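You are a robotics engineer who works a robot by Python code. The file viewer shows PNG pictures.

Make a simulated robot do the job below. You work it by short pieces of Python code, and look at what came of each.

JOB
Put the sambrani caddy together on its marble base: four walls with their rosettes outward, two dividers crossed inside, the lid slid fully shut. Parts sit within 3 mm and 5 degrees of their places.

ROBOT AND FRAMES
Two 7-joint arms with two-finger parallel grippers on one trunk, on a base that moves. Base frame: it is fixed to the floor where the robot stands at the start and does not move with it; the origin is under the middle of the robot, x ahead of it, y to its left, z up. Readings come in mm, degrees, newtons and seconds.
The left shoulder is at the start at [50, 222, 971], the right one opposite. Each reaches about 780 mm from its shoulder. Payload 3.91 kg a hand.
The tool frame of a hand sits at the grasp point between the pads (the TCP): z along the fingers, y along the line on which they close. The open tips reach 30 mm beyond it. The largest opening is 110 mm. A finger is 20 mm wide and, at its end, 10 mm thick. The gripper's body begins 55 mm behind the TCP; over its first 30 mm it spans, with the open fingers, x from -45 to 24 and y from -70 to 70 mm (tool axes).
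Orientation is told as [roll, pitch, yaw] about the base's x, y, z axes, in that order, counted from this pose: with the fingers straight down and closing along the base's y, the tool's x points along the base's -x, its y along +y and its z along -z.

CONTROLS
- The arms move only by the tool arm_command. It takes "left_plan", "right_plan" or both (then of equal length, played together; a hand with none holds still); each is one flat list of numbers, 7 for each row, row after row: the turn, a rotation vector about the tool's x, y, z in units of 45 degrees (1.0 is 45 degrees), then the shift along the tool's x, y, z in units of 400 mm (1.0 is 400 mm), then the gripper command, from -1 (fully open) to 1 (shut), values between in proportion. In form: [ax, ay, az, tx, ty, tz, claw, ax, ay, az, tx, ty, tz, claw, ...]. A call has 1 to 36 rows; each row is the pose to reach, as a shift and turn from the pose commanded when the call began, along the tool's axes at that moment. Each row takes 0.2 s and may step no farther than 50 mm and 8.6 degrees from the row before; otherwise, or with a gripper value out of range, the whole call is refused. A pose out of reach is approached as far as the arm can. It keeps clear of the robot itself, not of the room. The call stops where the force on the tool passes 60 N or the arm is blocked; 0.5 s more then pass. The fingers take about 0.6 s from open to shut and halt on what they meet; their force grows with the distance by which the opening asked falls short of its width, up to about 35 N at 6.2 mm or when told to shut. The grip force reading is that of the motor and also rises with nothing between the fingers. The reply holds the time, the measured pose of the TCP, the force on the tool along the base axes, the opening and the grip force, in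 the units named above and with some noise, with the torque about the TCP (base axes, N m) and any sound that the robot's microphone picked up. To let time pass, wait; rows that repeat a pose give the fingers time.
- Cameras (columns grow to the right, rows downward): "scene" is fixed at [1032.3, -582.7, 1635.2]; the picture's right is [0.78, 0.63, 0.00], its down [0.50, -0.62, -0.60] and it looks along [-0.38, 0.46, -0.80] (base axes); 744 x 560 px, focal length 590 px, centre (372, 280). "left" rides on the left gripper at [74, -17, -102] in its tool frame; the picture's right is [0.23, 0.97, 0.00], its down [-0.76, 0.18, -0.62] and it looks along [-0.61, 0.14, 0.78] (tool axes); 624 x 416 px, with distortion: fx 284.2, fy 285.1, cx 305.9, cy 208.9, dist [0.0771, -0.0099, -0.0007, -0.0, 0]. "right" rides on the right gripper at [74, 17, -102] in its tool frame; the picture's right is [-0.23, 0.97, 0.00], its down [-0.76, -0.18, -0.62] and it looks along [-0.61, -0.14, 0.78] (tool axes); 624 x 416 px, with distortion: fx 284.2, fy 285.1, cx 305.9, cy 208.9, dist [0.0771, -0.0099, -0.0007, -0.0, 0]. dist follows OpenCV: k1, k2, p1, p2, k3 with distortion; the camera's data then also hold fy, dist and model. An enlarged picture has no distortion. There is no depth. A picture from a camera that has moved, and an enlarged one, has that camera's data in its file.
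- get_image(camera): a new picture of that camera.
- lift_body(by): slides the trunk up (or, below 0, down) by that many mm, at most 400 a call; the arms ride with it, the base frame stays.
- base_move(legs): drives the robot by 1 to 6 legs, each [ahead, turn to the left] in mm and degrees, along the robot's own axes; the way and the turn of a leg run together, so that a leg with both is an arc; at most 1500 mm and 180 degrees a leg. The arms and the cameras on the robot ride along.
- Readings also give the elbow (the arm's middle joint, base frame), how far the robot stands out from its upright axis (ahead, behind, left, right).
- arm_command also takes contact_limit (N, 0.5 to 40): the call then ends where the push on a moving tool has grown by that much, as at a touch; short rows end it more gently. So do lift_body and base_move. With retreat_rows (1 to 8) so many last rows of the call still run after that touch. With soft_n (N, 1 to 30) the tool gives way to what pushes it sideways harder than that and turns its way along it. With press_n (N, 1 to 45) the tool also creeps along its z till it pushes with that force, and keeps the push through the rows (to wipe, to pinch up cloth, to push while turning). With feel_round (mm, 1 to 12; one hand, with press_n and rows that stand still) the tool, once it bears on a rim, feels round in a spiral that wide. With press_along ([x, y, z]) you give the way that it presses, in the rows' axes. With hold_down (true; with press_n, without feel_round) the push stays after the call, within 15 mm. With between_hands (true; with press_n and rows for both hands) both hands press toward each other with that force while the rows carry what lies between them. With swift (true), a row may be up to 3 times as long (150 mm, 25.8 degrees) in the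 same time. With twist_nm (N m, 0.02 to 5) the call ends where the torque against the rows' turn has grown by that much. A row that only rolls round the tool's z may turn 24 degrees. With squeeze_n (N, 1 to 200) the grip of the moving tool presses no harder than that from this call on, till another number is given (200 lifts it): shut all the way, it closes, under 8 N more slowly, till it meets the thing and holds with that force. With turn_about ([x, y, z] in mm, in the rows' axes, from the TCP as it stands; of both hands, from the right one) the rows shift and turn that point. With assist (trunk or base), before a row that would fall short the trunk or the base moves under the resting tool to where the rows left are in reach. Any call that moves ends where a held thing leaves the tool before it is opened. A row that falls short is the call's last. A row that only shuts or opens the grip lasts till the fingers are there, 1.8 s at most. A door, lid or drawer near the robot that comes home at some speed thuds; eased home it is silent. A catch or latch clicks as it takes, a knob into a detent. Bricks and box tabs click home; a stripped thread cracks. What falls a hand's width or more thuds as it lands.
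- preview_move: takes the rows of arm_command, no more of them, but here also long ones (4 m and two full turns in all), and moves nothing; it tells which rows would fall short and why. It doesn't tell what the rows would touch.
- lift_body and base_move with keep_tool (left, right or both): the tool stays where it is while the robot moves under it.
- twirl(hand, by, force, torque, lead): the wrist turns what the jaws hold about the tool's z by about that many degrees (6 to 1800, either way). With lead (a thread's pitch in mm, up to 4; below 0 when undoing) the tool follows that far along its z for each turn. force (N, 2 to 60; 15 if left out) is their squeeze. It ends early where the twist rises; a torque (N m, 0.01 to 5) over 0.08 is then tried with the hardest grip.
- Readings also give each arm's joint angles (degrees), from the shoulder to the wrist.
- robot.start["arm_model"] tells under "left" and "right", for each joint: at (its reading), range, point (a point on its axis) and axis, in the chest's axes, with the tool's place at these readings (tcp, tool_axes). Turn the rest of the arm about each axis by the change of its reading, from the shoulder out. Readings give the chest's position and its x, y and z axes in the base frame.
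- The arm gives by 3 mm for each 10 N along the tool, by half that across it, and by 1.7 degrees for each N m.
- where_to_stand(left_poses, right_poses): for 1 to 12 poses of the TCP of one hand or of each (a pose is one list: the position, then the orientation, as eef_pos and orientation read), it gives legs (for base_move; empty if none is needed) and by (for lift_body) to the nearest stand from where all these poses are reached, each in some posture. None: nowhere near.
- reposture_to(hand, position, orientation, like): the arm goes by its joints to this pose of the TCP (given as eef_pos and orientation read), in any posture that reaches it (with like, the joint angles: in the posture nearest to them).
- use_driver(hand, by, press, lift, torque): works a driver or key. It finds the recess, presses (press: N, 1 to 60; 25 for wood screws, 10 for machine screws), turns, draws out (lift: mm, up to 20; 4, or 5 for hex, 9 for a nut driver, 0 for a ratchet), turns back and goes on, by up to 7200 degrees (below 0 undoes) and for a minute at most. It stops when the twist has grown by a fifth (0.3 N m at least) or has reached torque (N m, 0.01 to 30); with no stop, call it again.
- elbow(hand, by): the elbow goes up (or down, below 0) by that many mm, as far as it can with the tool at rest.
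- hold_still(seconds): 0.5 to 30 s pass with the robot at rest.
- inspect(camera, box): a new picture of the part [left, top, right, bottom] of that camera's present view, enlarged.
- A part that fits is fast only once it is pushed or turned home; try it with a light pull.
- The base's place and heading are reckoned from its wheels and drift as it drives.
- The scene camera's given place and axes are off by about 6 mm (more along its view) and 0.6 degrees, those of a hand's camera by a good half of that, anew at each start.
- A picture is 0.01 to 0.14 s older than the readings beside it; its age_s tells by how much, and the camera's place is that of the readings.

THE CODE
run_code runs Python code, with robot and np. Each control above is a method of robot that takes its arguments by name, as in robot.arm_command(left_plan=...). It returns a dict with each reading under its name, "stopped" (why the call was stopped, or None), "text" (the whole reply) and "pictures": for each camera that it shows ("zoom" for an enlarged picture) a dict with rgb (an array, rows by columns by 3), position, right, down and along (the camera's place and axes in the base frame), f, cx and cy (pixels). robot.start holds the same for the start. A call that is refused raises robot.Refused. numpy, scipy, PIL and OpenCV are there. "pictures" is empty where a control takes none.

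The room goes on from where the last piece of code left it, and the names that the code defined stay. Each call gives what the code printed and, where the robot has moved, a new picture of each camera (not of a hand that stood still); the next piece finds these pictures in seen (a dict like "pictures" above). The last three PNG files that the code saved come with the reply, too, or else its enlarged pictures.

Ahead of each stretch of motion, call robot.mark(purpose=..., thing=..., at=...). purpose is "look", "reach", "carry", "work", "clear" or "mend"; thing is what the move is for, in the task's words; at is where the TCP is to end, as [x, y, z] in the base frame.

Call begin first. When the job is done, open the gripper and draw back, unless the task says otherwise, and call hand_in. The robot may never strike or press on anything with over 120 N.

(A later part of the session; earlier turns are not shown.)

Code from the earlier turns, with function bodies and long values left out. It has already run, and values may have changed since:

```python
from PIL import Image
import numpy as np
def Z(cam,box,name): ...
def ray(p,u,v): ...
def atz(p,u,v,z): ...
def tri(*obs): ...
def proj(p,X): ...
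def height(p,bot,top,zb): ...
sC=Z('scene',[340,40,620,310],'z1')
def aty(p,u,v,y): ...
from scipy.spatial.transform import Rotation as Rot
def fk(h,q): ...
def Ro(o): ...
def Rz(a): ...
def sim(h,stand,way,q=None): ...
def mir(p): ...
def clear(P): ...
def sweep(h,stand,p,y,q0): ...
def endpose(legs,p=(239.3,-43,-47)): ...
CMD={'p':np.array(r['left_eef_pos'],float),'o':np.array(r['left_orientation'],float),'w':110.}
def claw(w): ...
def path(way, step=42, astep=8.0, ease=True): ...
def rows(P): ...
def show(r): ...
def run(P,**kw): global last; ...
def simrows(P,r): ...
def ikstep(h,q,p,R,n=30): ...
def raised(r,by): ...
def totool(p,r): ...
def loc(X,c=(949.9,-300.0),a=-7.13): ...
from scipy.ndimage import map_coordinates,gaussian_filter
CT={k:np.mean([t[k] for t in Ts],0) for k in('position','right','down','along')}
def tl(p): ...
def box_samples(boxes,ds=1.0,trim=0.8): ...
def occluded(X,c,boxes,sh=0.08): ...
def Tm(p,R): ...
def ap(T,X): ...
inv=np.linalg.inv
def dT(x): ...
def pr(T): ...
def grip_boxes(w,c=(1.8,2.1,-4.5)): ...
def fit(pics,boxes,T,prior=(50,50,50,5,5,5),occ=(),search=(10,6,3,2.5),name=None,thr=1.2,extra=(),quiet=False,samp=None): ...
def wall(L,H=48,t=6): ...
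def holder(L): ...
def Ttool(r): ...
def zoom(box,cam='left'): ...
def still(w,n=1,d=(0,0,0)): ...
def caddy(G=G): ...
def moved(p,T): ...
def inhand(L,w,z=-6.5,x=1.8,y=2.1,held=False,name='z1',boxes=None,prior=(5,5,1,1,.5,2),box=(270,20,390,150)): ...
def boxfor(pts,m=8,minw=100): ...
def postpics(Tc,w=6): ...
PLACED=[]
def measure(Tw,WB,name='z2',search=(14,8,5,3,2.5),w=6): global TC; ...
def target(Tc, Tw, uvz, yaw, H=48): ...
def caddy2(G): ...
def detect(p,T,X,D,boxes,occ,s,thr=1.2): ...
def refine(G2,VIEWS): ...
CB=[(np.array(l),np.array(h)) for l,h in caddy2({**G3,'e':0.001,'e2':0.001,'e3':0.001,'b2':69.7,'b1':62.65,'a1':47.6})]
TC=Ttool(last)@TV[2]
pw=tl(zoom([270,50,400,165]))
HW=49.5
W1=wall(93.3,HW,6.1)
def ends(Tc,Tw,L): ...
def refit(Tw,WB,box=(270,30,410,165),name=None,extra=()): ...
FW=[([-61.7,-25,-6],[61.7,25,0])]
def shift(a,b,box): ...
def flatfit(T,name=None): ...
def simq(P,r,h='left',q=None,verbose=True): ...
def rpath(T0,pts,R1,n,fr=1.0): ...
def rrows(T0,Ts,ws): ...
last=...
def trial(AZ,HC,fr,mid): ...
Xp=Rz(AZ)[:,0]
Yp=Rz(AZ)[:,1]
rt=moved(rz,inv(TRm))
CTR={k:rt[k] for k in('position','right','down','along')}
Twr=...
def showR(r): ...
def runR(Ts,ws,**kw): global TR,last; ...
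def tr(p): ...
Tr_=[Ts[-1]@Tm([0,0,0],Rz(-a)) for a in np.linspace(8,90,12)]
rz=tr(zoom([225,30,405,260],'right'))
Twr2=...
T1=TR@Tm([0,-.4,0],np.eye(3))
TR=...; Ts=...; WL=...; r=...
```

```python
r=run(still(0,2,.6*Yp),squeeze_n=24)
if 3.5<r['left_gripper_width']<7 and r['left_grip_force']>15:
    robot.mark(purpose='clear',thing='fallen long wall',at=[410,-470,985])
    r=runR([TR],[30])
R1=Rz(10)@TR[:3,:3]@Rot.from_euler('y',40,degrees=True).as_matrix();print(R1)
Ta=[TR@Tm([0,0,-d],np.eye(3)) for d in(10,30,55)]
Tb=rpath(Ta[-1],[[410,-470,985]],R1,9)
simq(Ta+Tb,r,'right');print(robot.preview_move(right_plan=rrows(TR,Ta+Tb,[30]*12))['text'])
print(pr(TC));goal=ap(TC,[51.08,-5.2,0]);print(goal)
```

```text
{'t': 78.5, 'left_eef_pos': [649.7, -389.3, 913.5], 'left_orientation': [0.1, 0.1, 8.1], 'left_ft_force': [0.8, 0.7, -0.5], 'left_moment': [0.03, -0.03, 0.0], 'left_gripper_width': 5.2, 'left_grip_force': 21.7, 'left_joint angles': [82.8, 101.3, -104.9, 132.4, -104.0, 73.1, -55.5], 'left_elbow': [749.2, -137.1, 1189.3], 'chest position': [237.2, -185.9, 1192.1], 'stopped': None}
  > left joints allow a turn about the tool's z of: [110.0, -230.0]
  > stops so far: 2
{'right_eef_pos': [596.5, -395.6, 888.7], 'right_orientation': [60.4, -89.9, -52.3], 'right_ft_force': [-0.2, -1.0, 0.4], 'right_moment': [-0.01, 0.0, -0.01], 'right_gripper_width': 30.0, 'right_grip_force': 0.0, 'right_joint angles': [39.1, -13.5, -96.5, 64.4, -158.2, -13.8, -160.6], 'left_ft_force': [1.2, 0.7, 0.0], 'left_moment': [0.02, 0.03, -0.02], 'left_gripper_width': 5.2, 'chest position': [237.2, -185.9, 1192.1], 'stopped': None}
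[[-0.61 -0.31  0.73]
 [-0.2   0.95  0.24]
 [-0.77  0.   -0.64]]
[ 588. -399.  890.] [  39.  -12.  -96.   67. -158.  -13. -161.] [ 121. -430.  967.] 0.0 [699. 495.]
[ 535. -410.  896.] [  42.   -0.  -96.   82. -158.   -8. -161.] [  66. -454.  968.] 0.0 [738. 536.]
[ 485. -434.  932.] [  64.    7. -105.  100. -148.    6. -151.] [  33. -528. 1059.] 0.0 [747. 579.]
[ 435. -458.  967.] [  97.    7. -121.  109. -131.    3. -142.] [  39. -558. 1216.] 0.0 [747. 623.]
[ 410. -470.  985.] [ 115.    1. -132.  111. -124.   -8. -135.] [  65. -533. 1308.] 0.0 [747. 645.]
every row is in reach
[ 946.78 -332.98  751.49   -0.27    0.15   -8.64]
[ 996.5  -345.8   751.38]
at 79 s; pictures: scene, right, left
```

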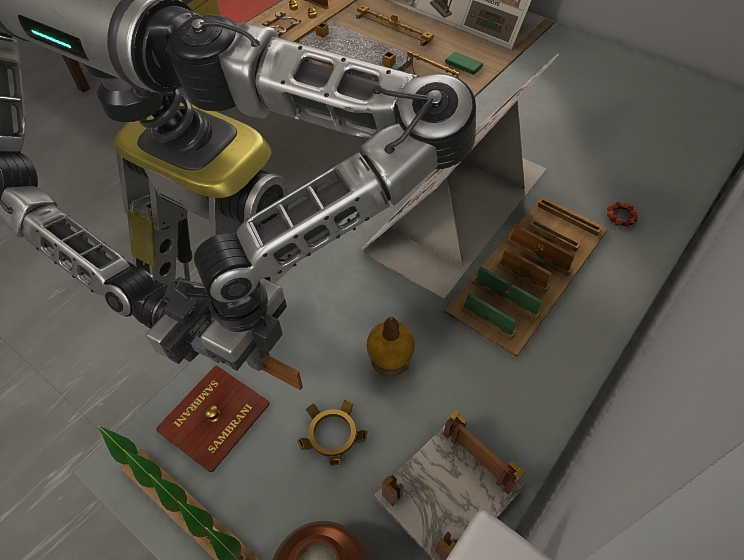

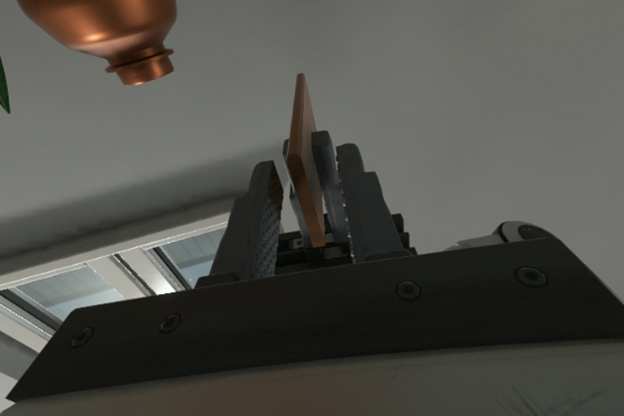

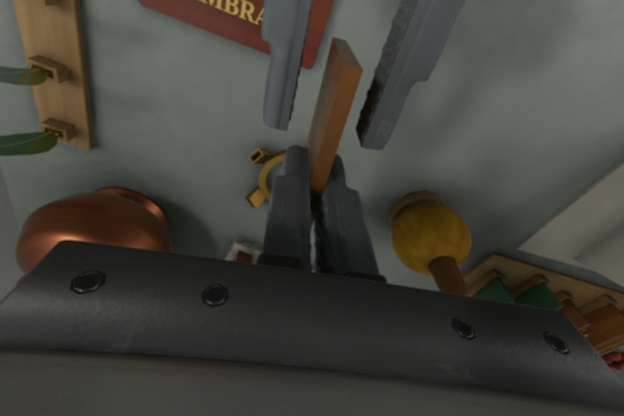

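```python
goal=ap(TC,[53.4,-5.2,0])+[.8,.6,0];goal[2]=936
P=path([(CMD['p']+Xp*30,10,0),([850,-360,928],55,0),(goal,81.3,0)],step=32);n=len(P)
Ta=[TR@Tm([0,0,-d],np.eye(3)) for d in(10,30,50)]
R1=Rz(7)@TR[:3,:3]@Rot.from_euler('y',30,degrees=True).as_matrix()
Tb=rpath(Ta[-1],[[410,-465,965]],R1,n-3)
P[0,5]=8;P[1,5]=min(P[1,5],11);P[2,5]=min(P[2,5],18)
print(P[:4],np.diff(P[:,5]).max());simrows(P,r)
rp=rrows(TR,Ta+Tb,[30]*n);pv=robot.preview_move(left_plan=rows(P),right_plan=rp)['text'];print(pv)
if 'short' not in pv:
    robot.mark(purpose='carry',thing='first long wall',at=[goal[0],goal[1],793])
    r=run(P,right_plan=rp);TR=Tb[-1]
    if not r['stopped']:
        r=robot.lift_body(by=-75);show(r);last=r;CMD['p'][2]-=75;TR[2,3]-=75
        Tw=refit(Tm([-5.2,2.3,-6.6],np.diag([1.,-1,-1])),WL,name='z1',box=(250,15,430,150))
        Tc=measure(Tw,WL,'z2');ends(Tc,Tw,123.4)
```

```text
[[ 664.45 -386.07  912.7     0.      0.      8.      0.  ]
 [ 695.38 -381.68  913.      0.      0.     11.      0.  ]
 [ 726.21 -377.14  914.9     0.      0.     18.      0.  ]
 [ 753.48 -373.07  917.63    0.      0.     26.54    0.  ]] 8.540560926519944
[ 664.45 -386.07  912.7     8.  ] [  82.8   103.5  -104.69  130.51 -103.19   72.54  -59.78] [ 749.76 -125.6  1193.44] 0.0 [208.54 208.71]
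[ 777.93 -369.48  920.52   34.35] [  84.88  109.58 -102.52  111.76  -94.95   73.27  -59.54] [ 739.34  -96.11 1195.06] 0.0 [201.53 200.79]
[ 890.83 -355.52  930.59   63.22] [  86.94  105.59 -101.53   85.62  -88.02   75.63  -53.68] [ 746.61 -115.58 1191.4 ] 0.0 [203.35 203.69]
[ 999.59 -345.55  936.     81.3 ] [  86.89   90.2  -105.37   44.82  -76.65   77.09  -62.2 ] [ 761.43 -193.55 1185.84] 0.0 [232.52 235.11]
every row is in reach
{'t': 82.2, 'left_eef_pos': [998.6, -345.9, 935.6], 'left_orientation': [-0.1, 0.0, 81.4], 'left_ft_force': [-0.3, -0.5, -0.6], 'left_moment': [0.03, 0.03, -0.02], 'left_gripper_width': 5.2, 'left_grip_force': 21.4, 'left_joint angles': [85.6, 90.8, -104.2, 46.1, -76.9, 76.7, -61.4], 'left_elbow': [762.9, -188.8, 1187.0], 'chest position': [237.1, -185.8, 1192.8], 'stopped': None}
  > left joints allow a turn about the tool's z of: [110.0, -230.0]
  > right joints allow a turn about the tool's z of: [360.0, -60.0]
  > stops so far: 2
{'t': 83.7, 'left_eef_pos': [998.3, -344.9, 862.3], 'left_orientation': [-0.1, 0.0, 81.4], 'left_ft_force': [0.4, -0.3, -0.4], 'left_moment': [0.0, 0.01, 0.02], 'left_gripper_width': 5.2, 'left_grip_force': 22.2, 'left_joint angles': [86.9, 90.7, -105.0, 45.8, -77.2, 77.1, -61.6], 'left_elbow': [761.7, -191.6, 1110.1], 'chest position': [237.7, -185.3, 1116.3], 'stopped': None}
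  > stops so far: 2
fit n 98 med px 0.23 delta [-0.36  0.42 -0.07 -0.02  0.04  0.11] sd [0.13 0.28 0.66 0.18 0.18 0.25]
in hand [ -5.56   1.88  -6.53 179.98  -0.04  -0.11]
fit n 472 med px 0.62 delta [-0.28 -0.1  -1.87 -0.45  0.03  0.4 ] sd [0.1  0.06 0.13 0.06 0.1  0.03]
caddy in base [ 946.49 -333.03  749.62   -0.45    0.03   -8.24]
part in caddy [ 51.06   0.33 119.24   0.11   0.48 -90.24]
ends [ 50.9  -60.95  69.22] [51.42 62.44 70.26]
at 84 s; pictures: scene, right, left, z1.png, z2.png
```

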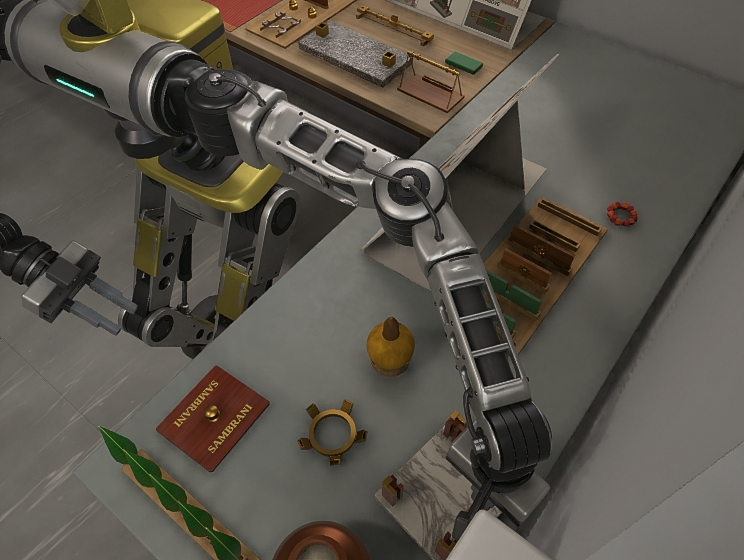

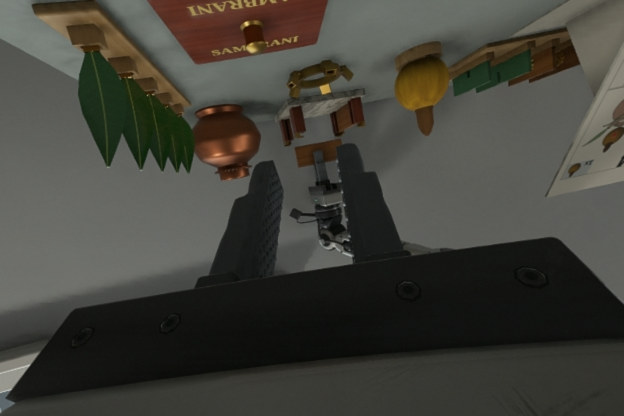

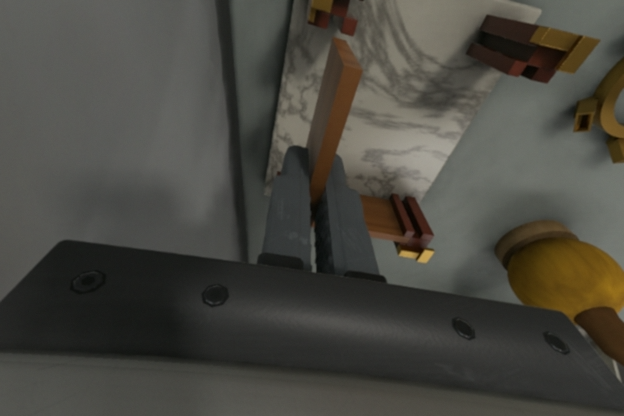

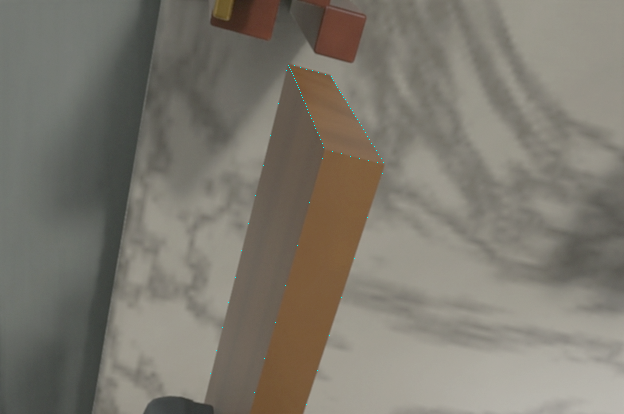

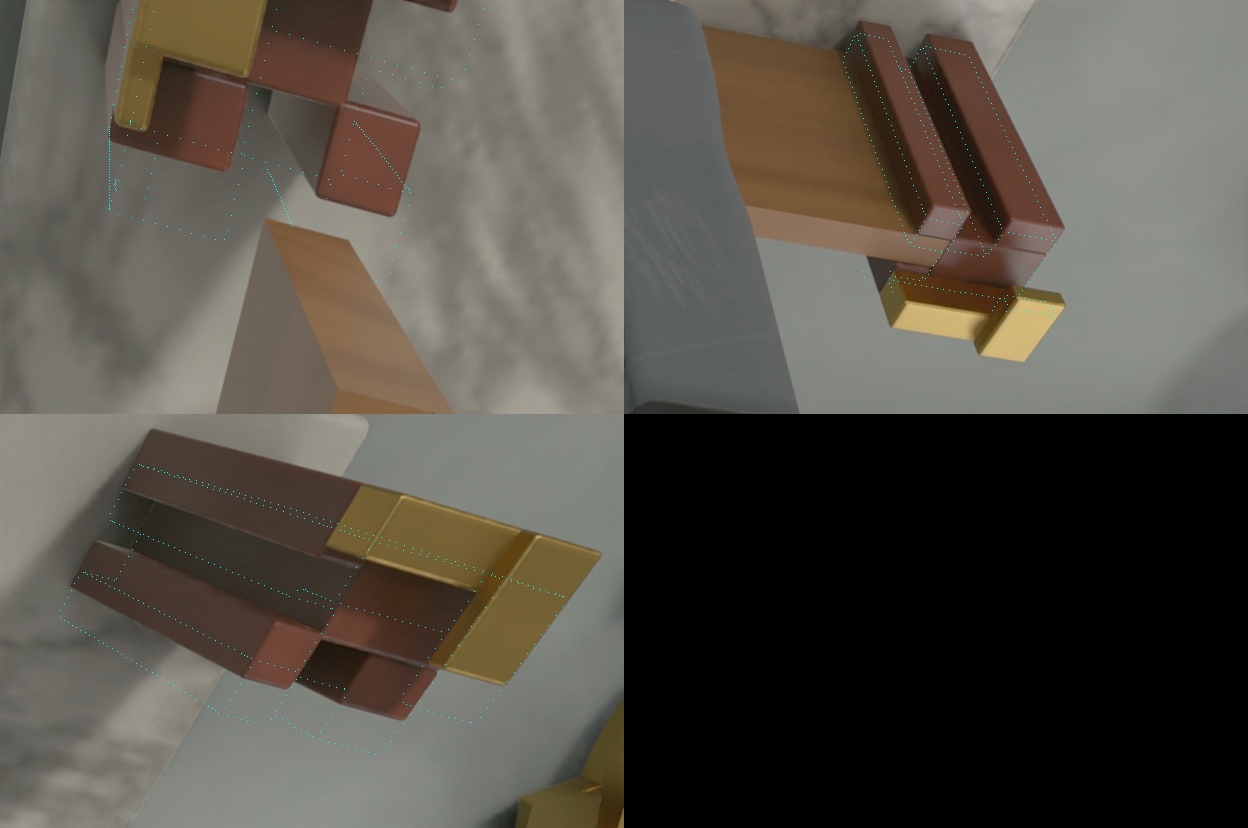

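```python
CS=box_samples(CB)
def measure(Tw,WB,name='z2',search=(12,8,5,3,2.5),w=6,coarse=False):
    global TC
    Tt=Ttool(last);T0=TC.copy();T0[:3,:3]=Rz(pr(TC)[5]);Tc=inv(Tt)@T0
    oc=[(np.eye(4),grip_boxes(w))]+([(Tw,WB)] if WB else [])
    if coarse:
        f=tl(robot.get_image(camera='left')['pictures']['left'])
        im=gaussian_filter(np.sqrt(f['rgb'].astype(float)),(1,1,0));gy,gx=np.gradient(im,axis=(0,1))
        X,D=CS;ok=~occluded(X,ap(inv(Tc),CT['position']),CB+PLACED)
        for To,Bo in oc: ok&=~occluded(ap(inv(To)@Tc,X),ap(inv(To),CT['position']),Bo)
        u=proj(f,ap(Tc,X));ok&=(u[:,0]>-10)&(u[:,0]<634)&(u[:,1]>-10)&(u[:,1]<420)
        X=X[ok][::2];D=D[ok][::2];t=proj(f,ap(Tc,X+.3*D))-proj(f,ap(Tc,X));t/=np.linalg.norm(t,axis=1)[:,None];best=(-1,)
        for dz in(-1.5,0,1.5):
          for dx in np.arange(-8,8.1,.8):
            for dy in np.arange(-8,8.1,.8):
                u=np.floor(proj(f,ap(Tc,X+[dx,dy,dz]))).astype(int);k=(u[:,0]>=0)&(u[:,0]<624)&(u[:,1]>=0)&(u[:,1]<416)
                s=np.sqrt(np.linalg.norm(-gx[u[k,1],u[k,0]]*t[k,1:2]+gy[u[k,1],u[k,0]]*t[k,:1],axis=1)).sum()/max(k.sum(),.8*len(X))
                if s>best[0]:best=(s,dx,dy,dz)
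        print('coarse',np.array(best));Tc=Tc@Tm(best[1:],np.eye(3));search=(18,)+tuple(search)
    pp=postpics(Tc,w)
    Tc=fit(pp,CB,Tc,prior=(5,5,3,.3,.3,1),occ=oc,extra=PLACED,search=search,name=name,samp=CS)
    TC=Tt@Tc;print('caddy in base',pr(TC))
    if WB:print('part in caddy',pr(inv(Tc)@Tw))
    return Tc
TC[2,3]=751
Tc=measure(Tw,WL,'z2',coarse=True);ends(Tc,Tw,123.4)
Z('right',[265,80,385,175],'z3')
```

```text
coarse [ 0.99  0.8  -4.    0.  ]
fit n 916 med px 0.44 delta [ 0.78 -0.42  0.69 -0.2  -0.18 -0.16] sd [0.06 0.04 0.09 0.04 0.06 0.02]
caddy in base [ 947.42 -337.63  751.69   -0.2    -0.18   -8.4 ]
part in caddy [ 49.89   5.41 117.01  -0.1    0.23 -90.08]
ends [ 49.71 -56.08  67.26] [49.89 67.31 67.76]
at 84 s; pictures: z2.png, z3.png
```

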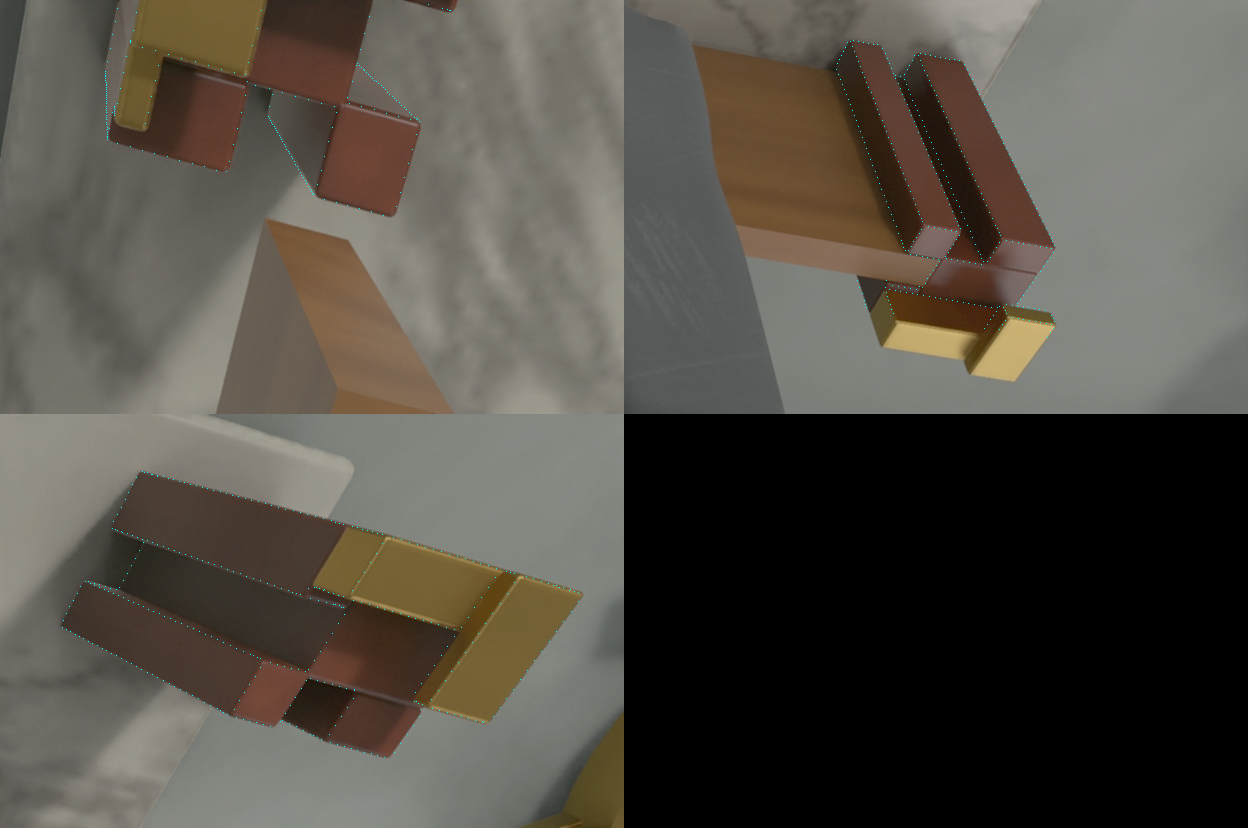

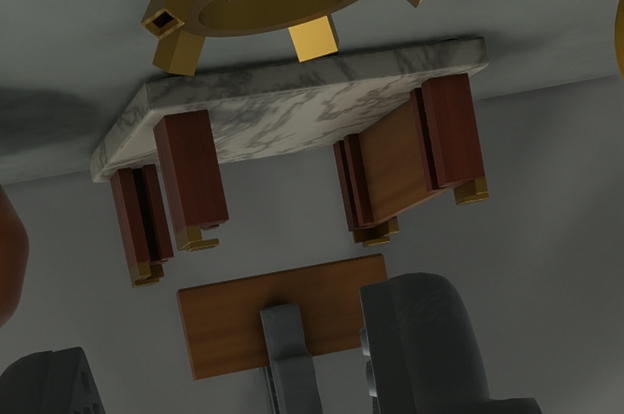

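```python
p,o=target(Tc,Tw,[51.08,0,52],90,HW)
Pall=path([(p+[0,0,11],o,0),(p,o,0),(p+[0,0,-53],o,0)],step=10)
pv=robot.preview_move(left_plan=rows(Pall))['text'];print(pv);simrows(Pall,r)
P=np.array([np.r_[p+d,o,0] for d in([0,2,14],[0,0,12],[0,0,9],[0,0,4],[0,0,0])])
r=run(P,contact_limit=4)
Tc=measure(Tw,WL,'z2',search=(18,12,8,5,3,2.5));ends(Tc,Tw,123.4)
```

```text
lower edge now [49.8   5.61 67.51] -> cmd [1000.04 -351.29  845.49] [ 0.    0.   81.38] shift [  0.44  -5.74 -15.51]
every row is in reach
[ 999.9  -349.5   858.95   81.36] [  86.49   89.36 -105.46   44.14  -76.17   76.89  -62.06] [ 762.13 -197.26 1109.62] 0.0 [178.89 183.08]
[1000.04 -351.29  823.83   81.38] [  80.02   85.81 -110.19   40.24  -66.54   70.48  -64.76] [ 762.1  -213.76 1102.52] 0.0 [186.6  191.79]
[1000.04 -351.29  792.49   81.38] [  72.37   81.7  -112.92   35.3   -56.54   65.82  -68.46] [ 760.51 -231.39 1090.37] 0.0 [193.64 199.94]
{'t': 85.1, 'left_eef_pos': [999.5, -350.6, 845.0], 'left_orientation': [-0.1, 0.0, 81.4], 'left_ft_force': [0.6, 0.1, 0.1], 'left_moment': [-0.03, 0.0, 0.02], 'left_gripper_width': 5.2, 'left_grip_force': 21.5, 'left_joint angles': [83.9, 88.5, -107.0, 43.7, -73.0, 74.1, -62.4], 'left_elbow': [762.5, -202.3, 1108.0], 'chest position': [237.7, -185.3, 1116.4], 'stopped': None}
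  > left joints allow a turn about the tool's z of: [110.0, -230.0]
  > stops so far: 2
fit n 814 med px 0.45 delta [ 0.72 -0.12 -1.46 -0.26 -0.2  -0.03] sd [0.06 0.04 0.1  0.05 0.06 0.02]
caddy in base [ 948.12 -337.85  750.22   -0.26   -0.2    -8.43]
part in caddy [ 51.17   0.03 101.13  -0.12   0.3  -90.05]
ends [ 51.01 -61.41  51.32] [51.13 61.99 51.95]
at 85 s; pictures: scene, left, z2.png
```

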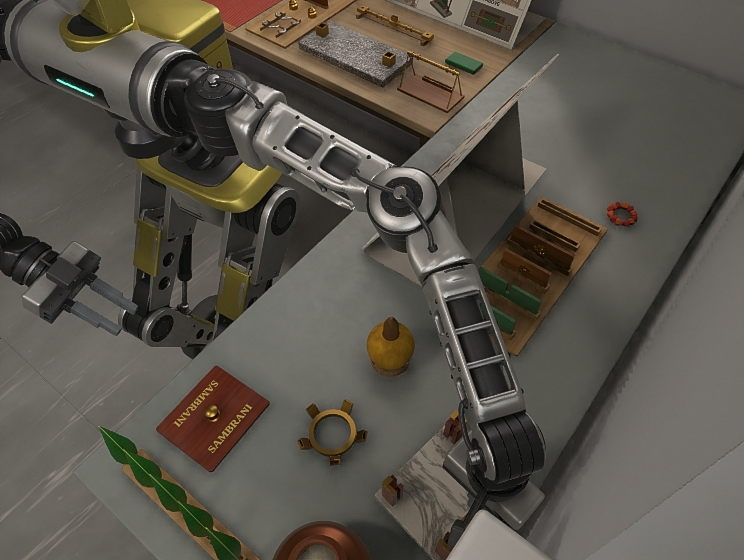

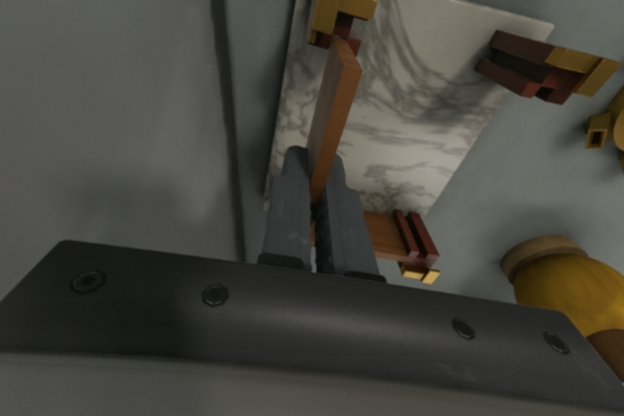

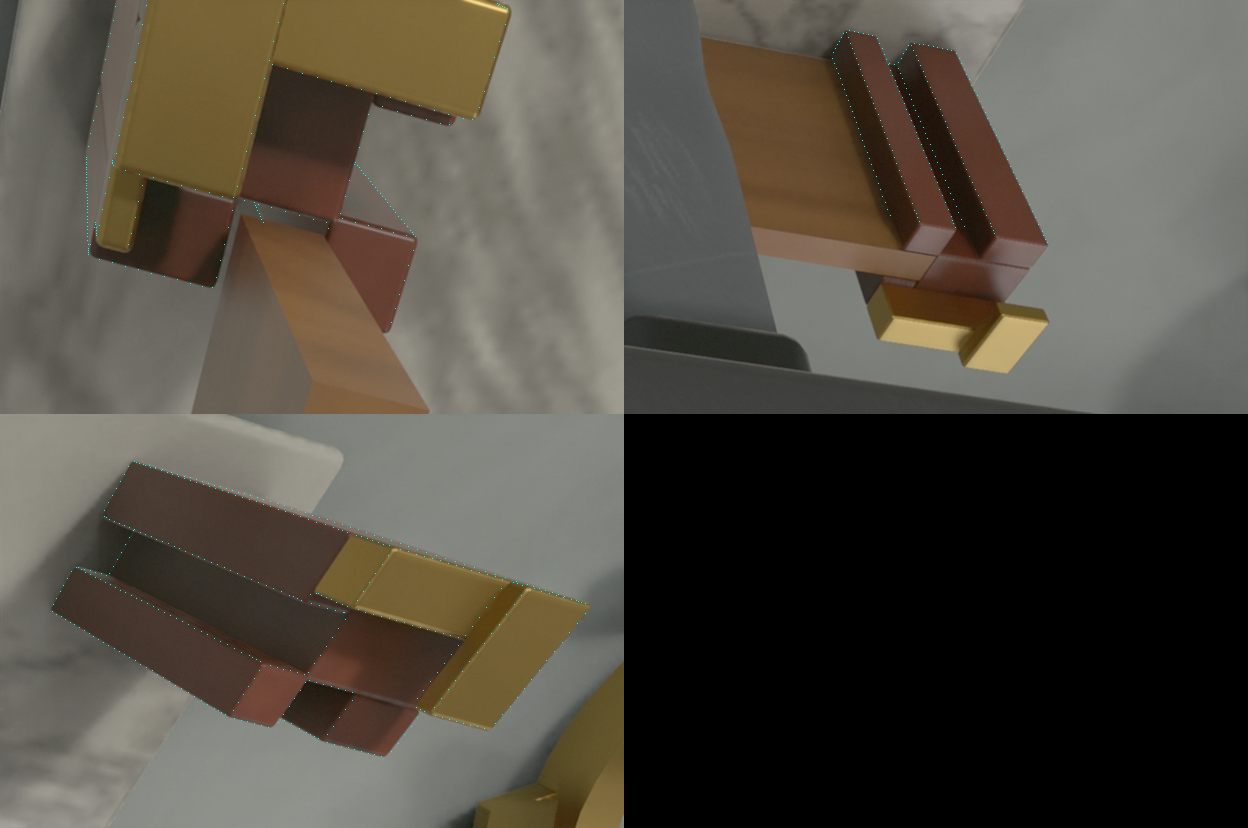

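```python
def insert(Tc,Tw,uv,yaw,depth,lim=5):
    z=ap(inv(Tc)@Tw,[0,0,-HW])[2]
    p,o=target(Tc,Tw,[uv[0],uv[1],z],yaw,HW)
    ds=np.r_[.8,2,4,7,np.arange(11,depth-6,5),depth-4.5,depth-2.5,depth-1,depth]
    P=np.array([np.r_[p+[0,0,-d],o,0] for d in ds])
    r=run(P,contact_limit=lim)
    if r['stopped']:
        CMD['p']=np.r_[p[:2],r['left_eef_pos'][2]+.3];CMD['o']=o.copy()
    return r
r=insert(Tc,Tw,[51.08,0],90,53.0)
Tc=measure(Tw,WL,'z2',search=(18,12,8,5,3,2.5));ends(Tc,Tw,123.4)
Z('right',[265,80,385,175],'z3')
```

```text
lower edge now [51.07  0.29 51.64] -> cmd [1000.01 -351.57  845.49] [ 0.    0.   81.44] shift [-0.03 -0.28  0.  ]
{'t': 89.0, 'left_eef_pos': [998.7, -349.9, 795.1], 'left_orientation': [-0.1, 0.0, 81.4], 'left_ft_force': [0.1, 0.0, -0.1], 'left_moment': [0.03, 0.01, -0.01], 'left_gripper_width': 5.2, 'left_grip_force': 22.0, 'left_joint angles': [72.3, 82.9, -111.3, 37.1, -58.5, 65.8, -67.4], 'left_elbow': [761.2, -226.7, 1092.4], 'chest position': [237.7, -185.3, 1116.3], 'stopped': "stopped in row 16 (left hand): the force on the tool changed by as much as was asked; the commanded pose now lies on the row's line, as far along as the tool got"}
  > left joints allow a turn about the tool's z of: [100.0, -240.0]
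  > stops so far: 2
  > stopped in row 16 (left hand): the force on the tool changed by as much as was asked; the commanded pose now lies on the row's line, as far along as the tool got
fit n 429 med px 0.39 delta [-0.73  0.6   0.84 -0.25 -0.2   0.08] sd [0.09 0.07 0.16 0.1  0.06 0.04]
caddy in base [ 947.48 -337.15  751.06   -0.25   -0.2    -8.35]
part in caddy [ 50.83   0.19  50.4   -0.12   0.28 -90.13]
ends [ 50.59 -61.27   0.6 ] [50.87 62.13  1.2 ]
at 89 s; pictures: scene, left, z2.png, z3.png
```

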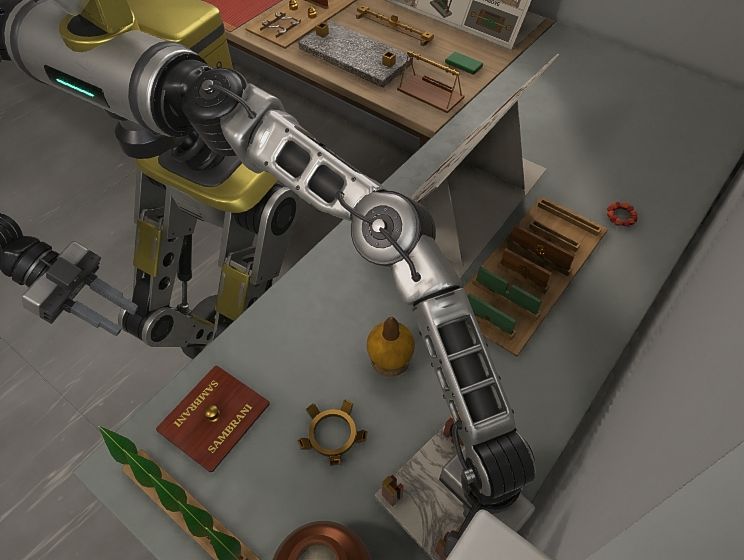

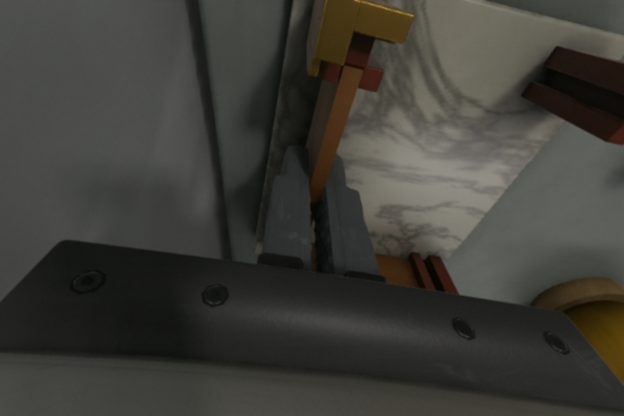

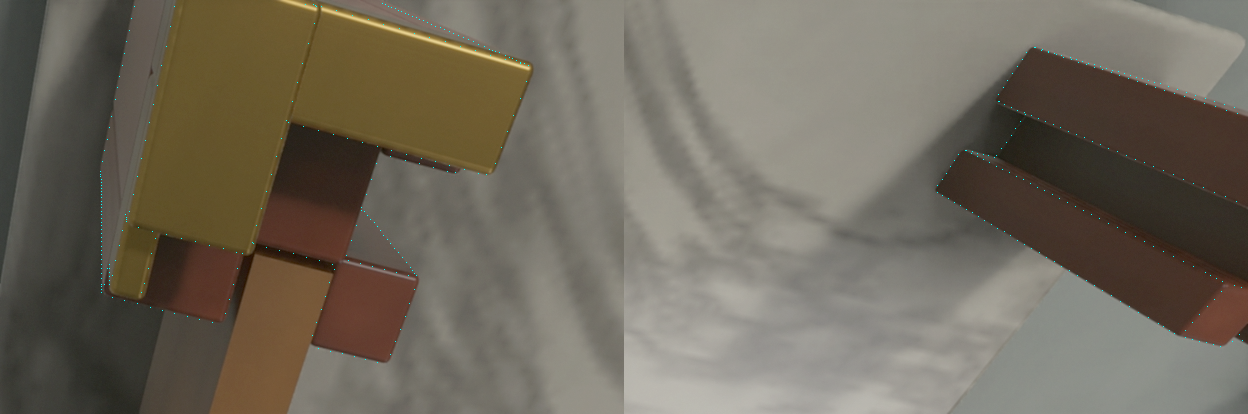

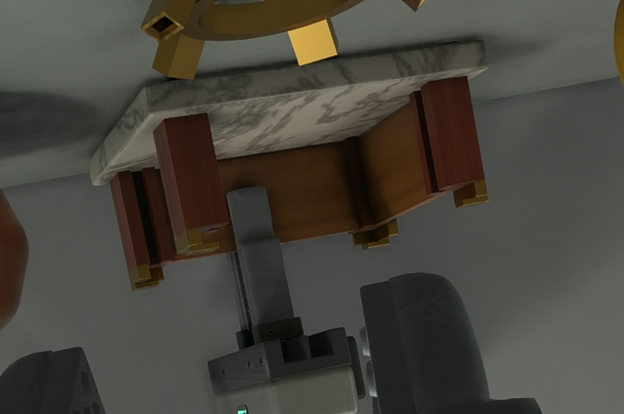

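```python
PLACED.append((np.array([48.08,-61.7,0]),np.array([54.08,61.7,49.8])))
Rn=robot.get_image(camera='right')['pictures']['right']
def atx(p,u,v,x):
    o,d=ray(p,u,v);return o+d*(x-o[0])/d[0]
print('sill',atx(Rn,2,349,1120),atx(Rn,25,345,1120),atx(Rn,2,360,1040))
robot.mark(purpose='clear',thing='first long wall',at=list(CMD['p']+[0,0,75]))
r=run(still(18,1))
r=robot.lift_body(by=75);show(r);last=r;CMD['p'][2]+=75;TR[2,3]+=75
way=[([930,-130,885],125,22),([858,110,860],174,22),([852.2,136.9,826],179.7,22),([852.2,136.9,784],179.7,22)]
P=path(way,step=42);simq(P,r);print(robot.preview_move(left_plan=rows(P))['text'])
sweep('left',(238,-185.9,-83.4,1191.5),(852,137,784),180,[90,135,-140,50,-50,45,-10])
```

```text
sill [ 1120.   -1208.75  1168.51] [ 1120.   -1161.26  1174.09] [ 1040.  -1145.6  1165.5]
{'t': 89.5, 'left_eef_pos': [998.7, -349.8, 795.0], 'left_orientation': [-0.1, 0.0, 81.9], 'left_ft_force': [0.1, 0.3, -0.5], 'left_moment': [-0.02, 0.01, 0.0], 'left_gripper_width': 18.2, 'left_grip_force': 0.0, 'left_joint angles': [72.3, 82.9, -111.3, 37.1, -58.5, 65.8, -66.9], 'left_elbow': [760.8, -224.7, 1092.6], 'chest position': [237.7, -185.3, 1116.4], 'stopped': None}
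  > left_mean force: [0.07, 0.2, -0.14]
  > right_mean force: [0.02, 0.18, 0.3]
  > left joints allow a turn about the tool's z of: [100.0, -240.0]
  > stops so far: 2
{'t': 91.0, 'left_eef_pos': [998.3, -350.7, 869.1], 'left_orientation': [0.0, 0.0, 81.9], 'left_ft_force': [0.1, -0.2, 0.4], 'left_moment': [0.02, -0.01, 0.0], 'left_gripper_width': 18.2, 'left_grip_force': 0.0, 'left_joint angles': [72.6, 82.8, -111.8, 37.1, -58.2, 65.8, -67.0], 'left_elbow': [760.6, -223.2, 1168.1], 'chest position': [238.3, -186.3, 1190.6], 'stopped': None}
  > stops so far: 2
[ 994. -332.  873.] [  75.   88. -112.   44.  -62.   65.  -61.] [ 763. -201. 1176.] 0.0 [230. 232.]
[ 956. -214.  883.] [  76.  112. -111.   69.  -71.   61.  -37.] [ 735.  -85. 1207.] 0.0 [210. 199.]
[920. -97. 885.] [  74.  128. -116.   77.  -69.   56.  -25.] [ 689.  -17. 1229.] 0.0 [232. 177.]
[883.  20. 877.] [  77.  140. -124.   74.  -64.   54.  -19.] [ 644.   25. 1228.] 0.0 [240. 153.]
[854. 129. 844.] [  88.  144. -133.   54.  -60.   57.  -18.] [ 622.   43. 1183.] 0.0 [206. 108.]
[852. 137. 784.] [ 102.  142. -140.   40.  -61.   56.  -23.] [ 633.   28. 1127.] 0.0 [151.  62.]
every row is in reach
(852, 137, 784) 180
   [ 110.28  147.   -121.7    40.12  -85.74   64.12  -19.71] [ 614.17   30.58 1098.34] err 0.0 clr [140.09  44.49]
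   [ 104.54  143.26 -135.27   40.14  -68.19   58.07  -21.3 ] [ 627.34   29.44 1120.  ] err 0.0 clr [148.46  57.38]
   [ 100.42  139.28 -147.     40.15  -52.16   53.47  -24.47] [ 641.2    23.67 1135.52] err 0.0 clr [154.77  67.2 ]
   [ 100.4   139.28 -147.     40.17  -52.15   53.46  -24.46] [ 641.19   23.7  1135.58] err 0.0 clr [154.83  67.22]
   [ 100.38  139.28 -147.     40.21  -52.14   53.44  -24.45] [ 641.17   23.73 1135.67] err 0.1 clr [154.92  67.25]
at 91 s; pictures: scene, right, left
```

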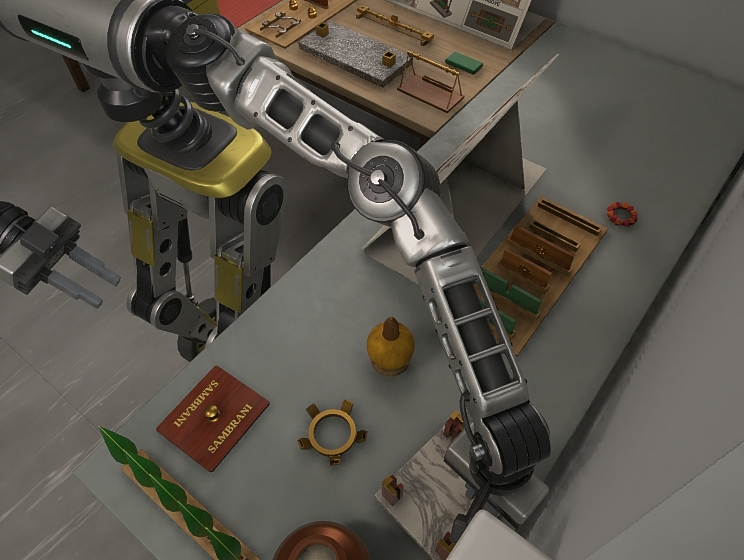

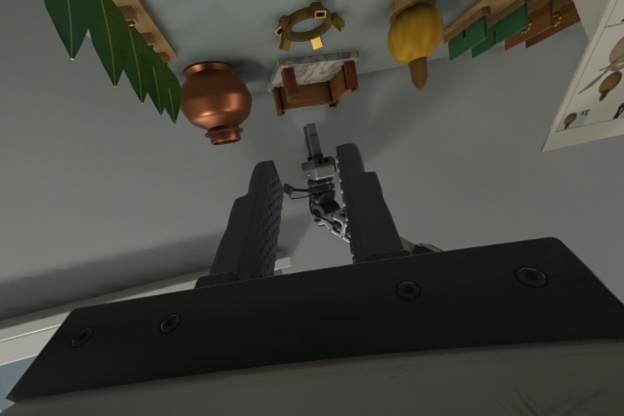

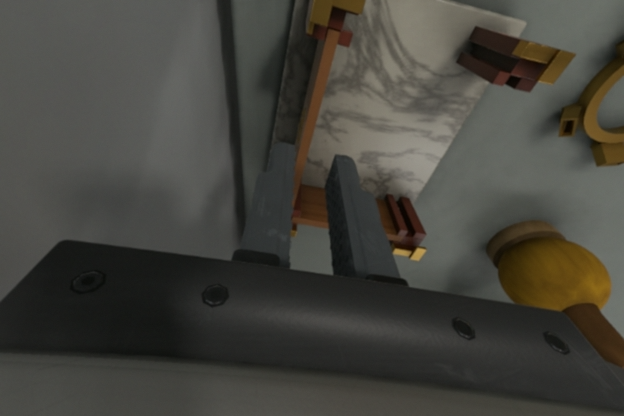

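```python
Rm=seen['right'];print('card corner',tri((Rn,546,195),(Rm,541,151)),atx(Rm,541,151,715),atx(Rn,546,195,715),atx(Rm,623,141,713))
way=[([930,-130,885],125,22),([857,112,858],175,22),([852.2,136.9,825],179.7,22)]
robot.mark(purpose='reach',thing='second long wall',at=[852.2,136.9,790])
r=run(path(way,step=42))
Tw=fit([tl(zoom([240,0,420,270]))],WL,Tm([-7,2.3,r['left_eef_pos'][2]-790.5],np.diag([1.,-1,-1])),prior=(5,5,1,1,.5,2),occ=[(np.eye(4),grip_boxes(22))],extra=holder(123.4),name='z1',search=(20,12,6,3,2.5));print(pr(Tw),pr(Ttool(r)@Tw))
Z('right',[450,20,624,200],'z2')
```

```text
card corner (array([ 726.2 ,  -21.22, 1001.39]), [1.0, 1.0]) [ 715.    -34.36 1000.02] [715.   -31.42 998.37] [ 713.    103.37 1013.04]
{'t': 94.3, 'left_eef_pos': [846.6, 137.3, 824.3], 'left_orientation': [-0.2, -0.1, 179.9], 'left_ft_force': [-0.1, -0.2, 0.6], 'left_moment': [-0.01, -0.01, 0.0], 'left_gripper_width': 21.3, 'left_grip_force': 0.0, 'left_joint angles': [90.2, 142.6, -139.1, 51.0, -54.4, 54.0, -20.1], 'left_elbow': [625.3, 38.7, 1174.9], 'chest position': [237.4, -185.7, 1190.6], 'stopped': None}
  > left joints allow a turn about the tool's z of: [150.0, -190.0]
  > stops so far: 2
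fit n 64 med px 0.29 delta [ 1.95  2.17  0.02  0.02 -0.01 -0.05] sd [0.56 0.24 0.99 0.94 0.49 0.33]
[  -5.05    0.13   33.78 -179.98    0.01    0.05] [841.49 137.3  790.53   0.22   0.09  -0.15]
at 94 s; pictures: scene, left, z1.png, z2.png
```

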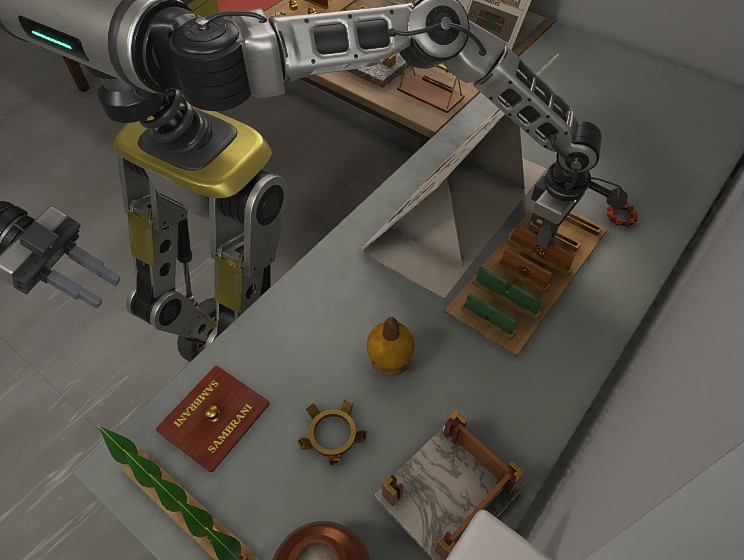

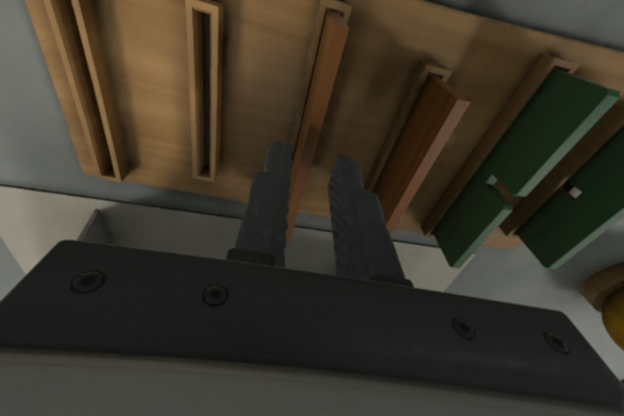

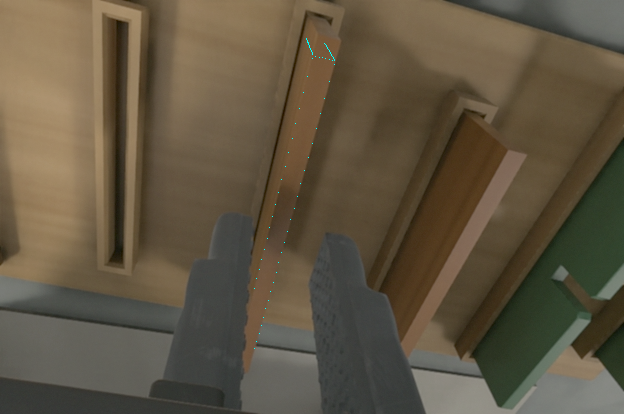

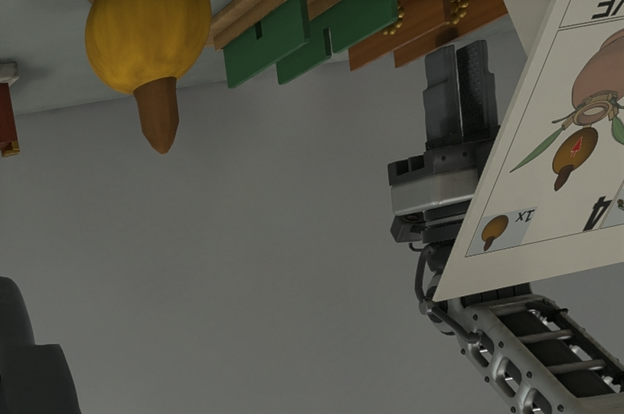

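```python
CMD['p']=np.array([847.3,137.3,824.8]);CMD['o']=np.array([0,0,180.1])
FL=np.diag([1.,-1,-1]);pz=tl(zoom([240,0,420,270]))
Tw=fit([pz],WL,Tm([0,.2,33.8],FL),prior=(5,5,1,1,.5,2),occ=[(np.eye(4),grip_boxes(22))],extra=holder(123.4),name='z1',search=(12,6,3,2.5));print(pr(Tw),pr(Ttool(r)@Tw))
Ts1=fit([pz],W1,Tm([0,63.3,33.8],FL),prior=(5,5,1,1,.5,2),occ=[(np.eye(4),grip_boxes(22))],extra=holder(93.4),search=(12,6,3,2.5));print('wS1',pr(Ts1),pr(Ttool(r)@Ts1))
def to_grasp(Tw,want):
    d=Tw[:3,3]-np.array(want);return CMD['p']+Ro(CMD['o'])@d
p=to_grasp(Tw,[-6,2.2,-1.5]);print(p)
P=path([(p+[0,0,20],180.0,20),(p,180.0,18)],step=12);simq(P,r)
pv=robot.preview_move(left_plan=rows(P))['text'];print(pv)
if 'short' not in pv and abs(pr(Tw)[0])<3:
    r=run(P)
    Tw=fit([tl(zoom([240,0,420,270]))],WL,Tm([-6,2.2,-1.5],FL),prior=(5,5,1,1,.5,2),occ=[(np.eye(4),grip_boxes(18))],extra=holder(123.4),name='z1',search=(12,6,3,2.5));print(pr(Tw))
    sC3=Z('scene',[340,40,620,310],'z2');print('card',shift(sC,sC3,(250,490,330,555)))
```

```text
fit n 91 med px 0.23 delta [-0.13  0.07  0.04 -0.16 -0.06 -0.1 ] sd [0.24 0.23 0.99 0.8  0.45 0.28]
[ -0.13   0.13  33.76 179.84   0.06   0.1 ] [846.41 137.29 790.54   0.04   0.04  -0.2 ]
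fit n 90 med px 0.25 delta [-0.35  0.08  0.06 -0.18 -0.09 -0.25] sd [0.28 0.63 0.99 0.93 0.43 0.56]
wS1 [ -0.35  63.22  33.74 179.82   0.09   0.25] [846.09  74.2  790.34   0.02   0.01  -0.35]
[853.17 139.38 789.54]
[850. 138. 821.] [  92.  142. -140.   49.  -54.   54.  -21.] [ 630.   37. 1169.] 0.0 [189.  92.]
[853. 139. 794.] [  99.  140. -143.   41.  -55.   55.  -23.] [ 637.   28. 1139.] 0.0 [160.  72.]
[853. 139. 790.] [ 100.  140. -144.   40.  -56.   55.  -24.] [ 638.   26. 1135.] 0.0 [156.  69.]
every row is in reach
{'t': 95.6, 'left_eef_pos': [855.1, 138.9, 789.9], 'left_orientation': [-0.1, -0.1, 179.9], 'left_ft_force': [-0.7, 0.3, 0.3], 'left_moment': [-0.02, 0.0, 0.01], 'left_gripper_width': 18.6, 'left_grip_force': 0.0, 'left_joint angles': [102.3, 141.3, -139.6, 39.5, -61.6, 56.9, -22.7], 'left_elbow': [634.9, 28.8, 1128.8], 'chest position': [237.8, -185.1, 1191.6], 'stopped': None}
  > left joints allow a turn about the tool's z of: [150.0, -190.0]
  > stops so far: 2
fit n 78 med px 0.18 delta [-1.87  0.73  0.12 -0.04 -0.05 -0.14] sd [0.28 0.34 0.97 0.68 0.46 0.38]
[ -7.87   1.47  -1.62 179.96   0.05   0.14]
card ((-0.11437477027460119, -0.0025519873739909826), 1.1295660774312062)
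at 96 s; pictures: scene, left, z1.png, z2.png
```

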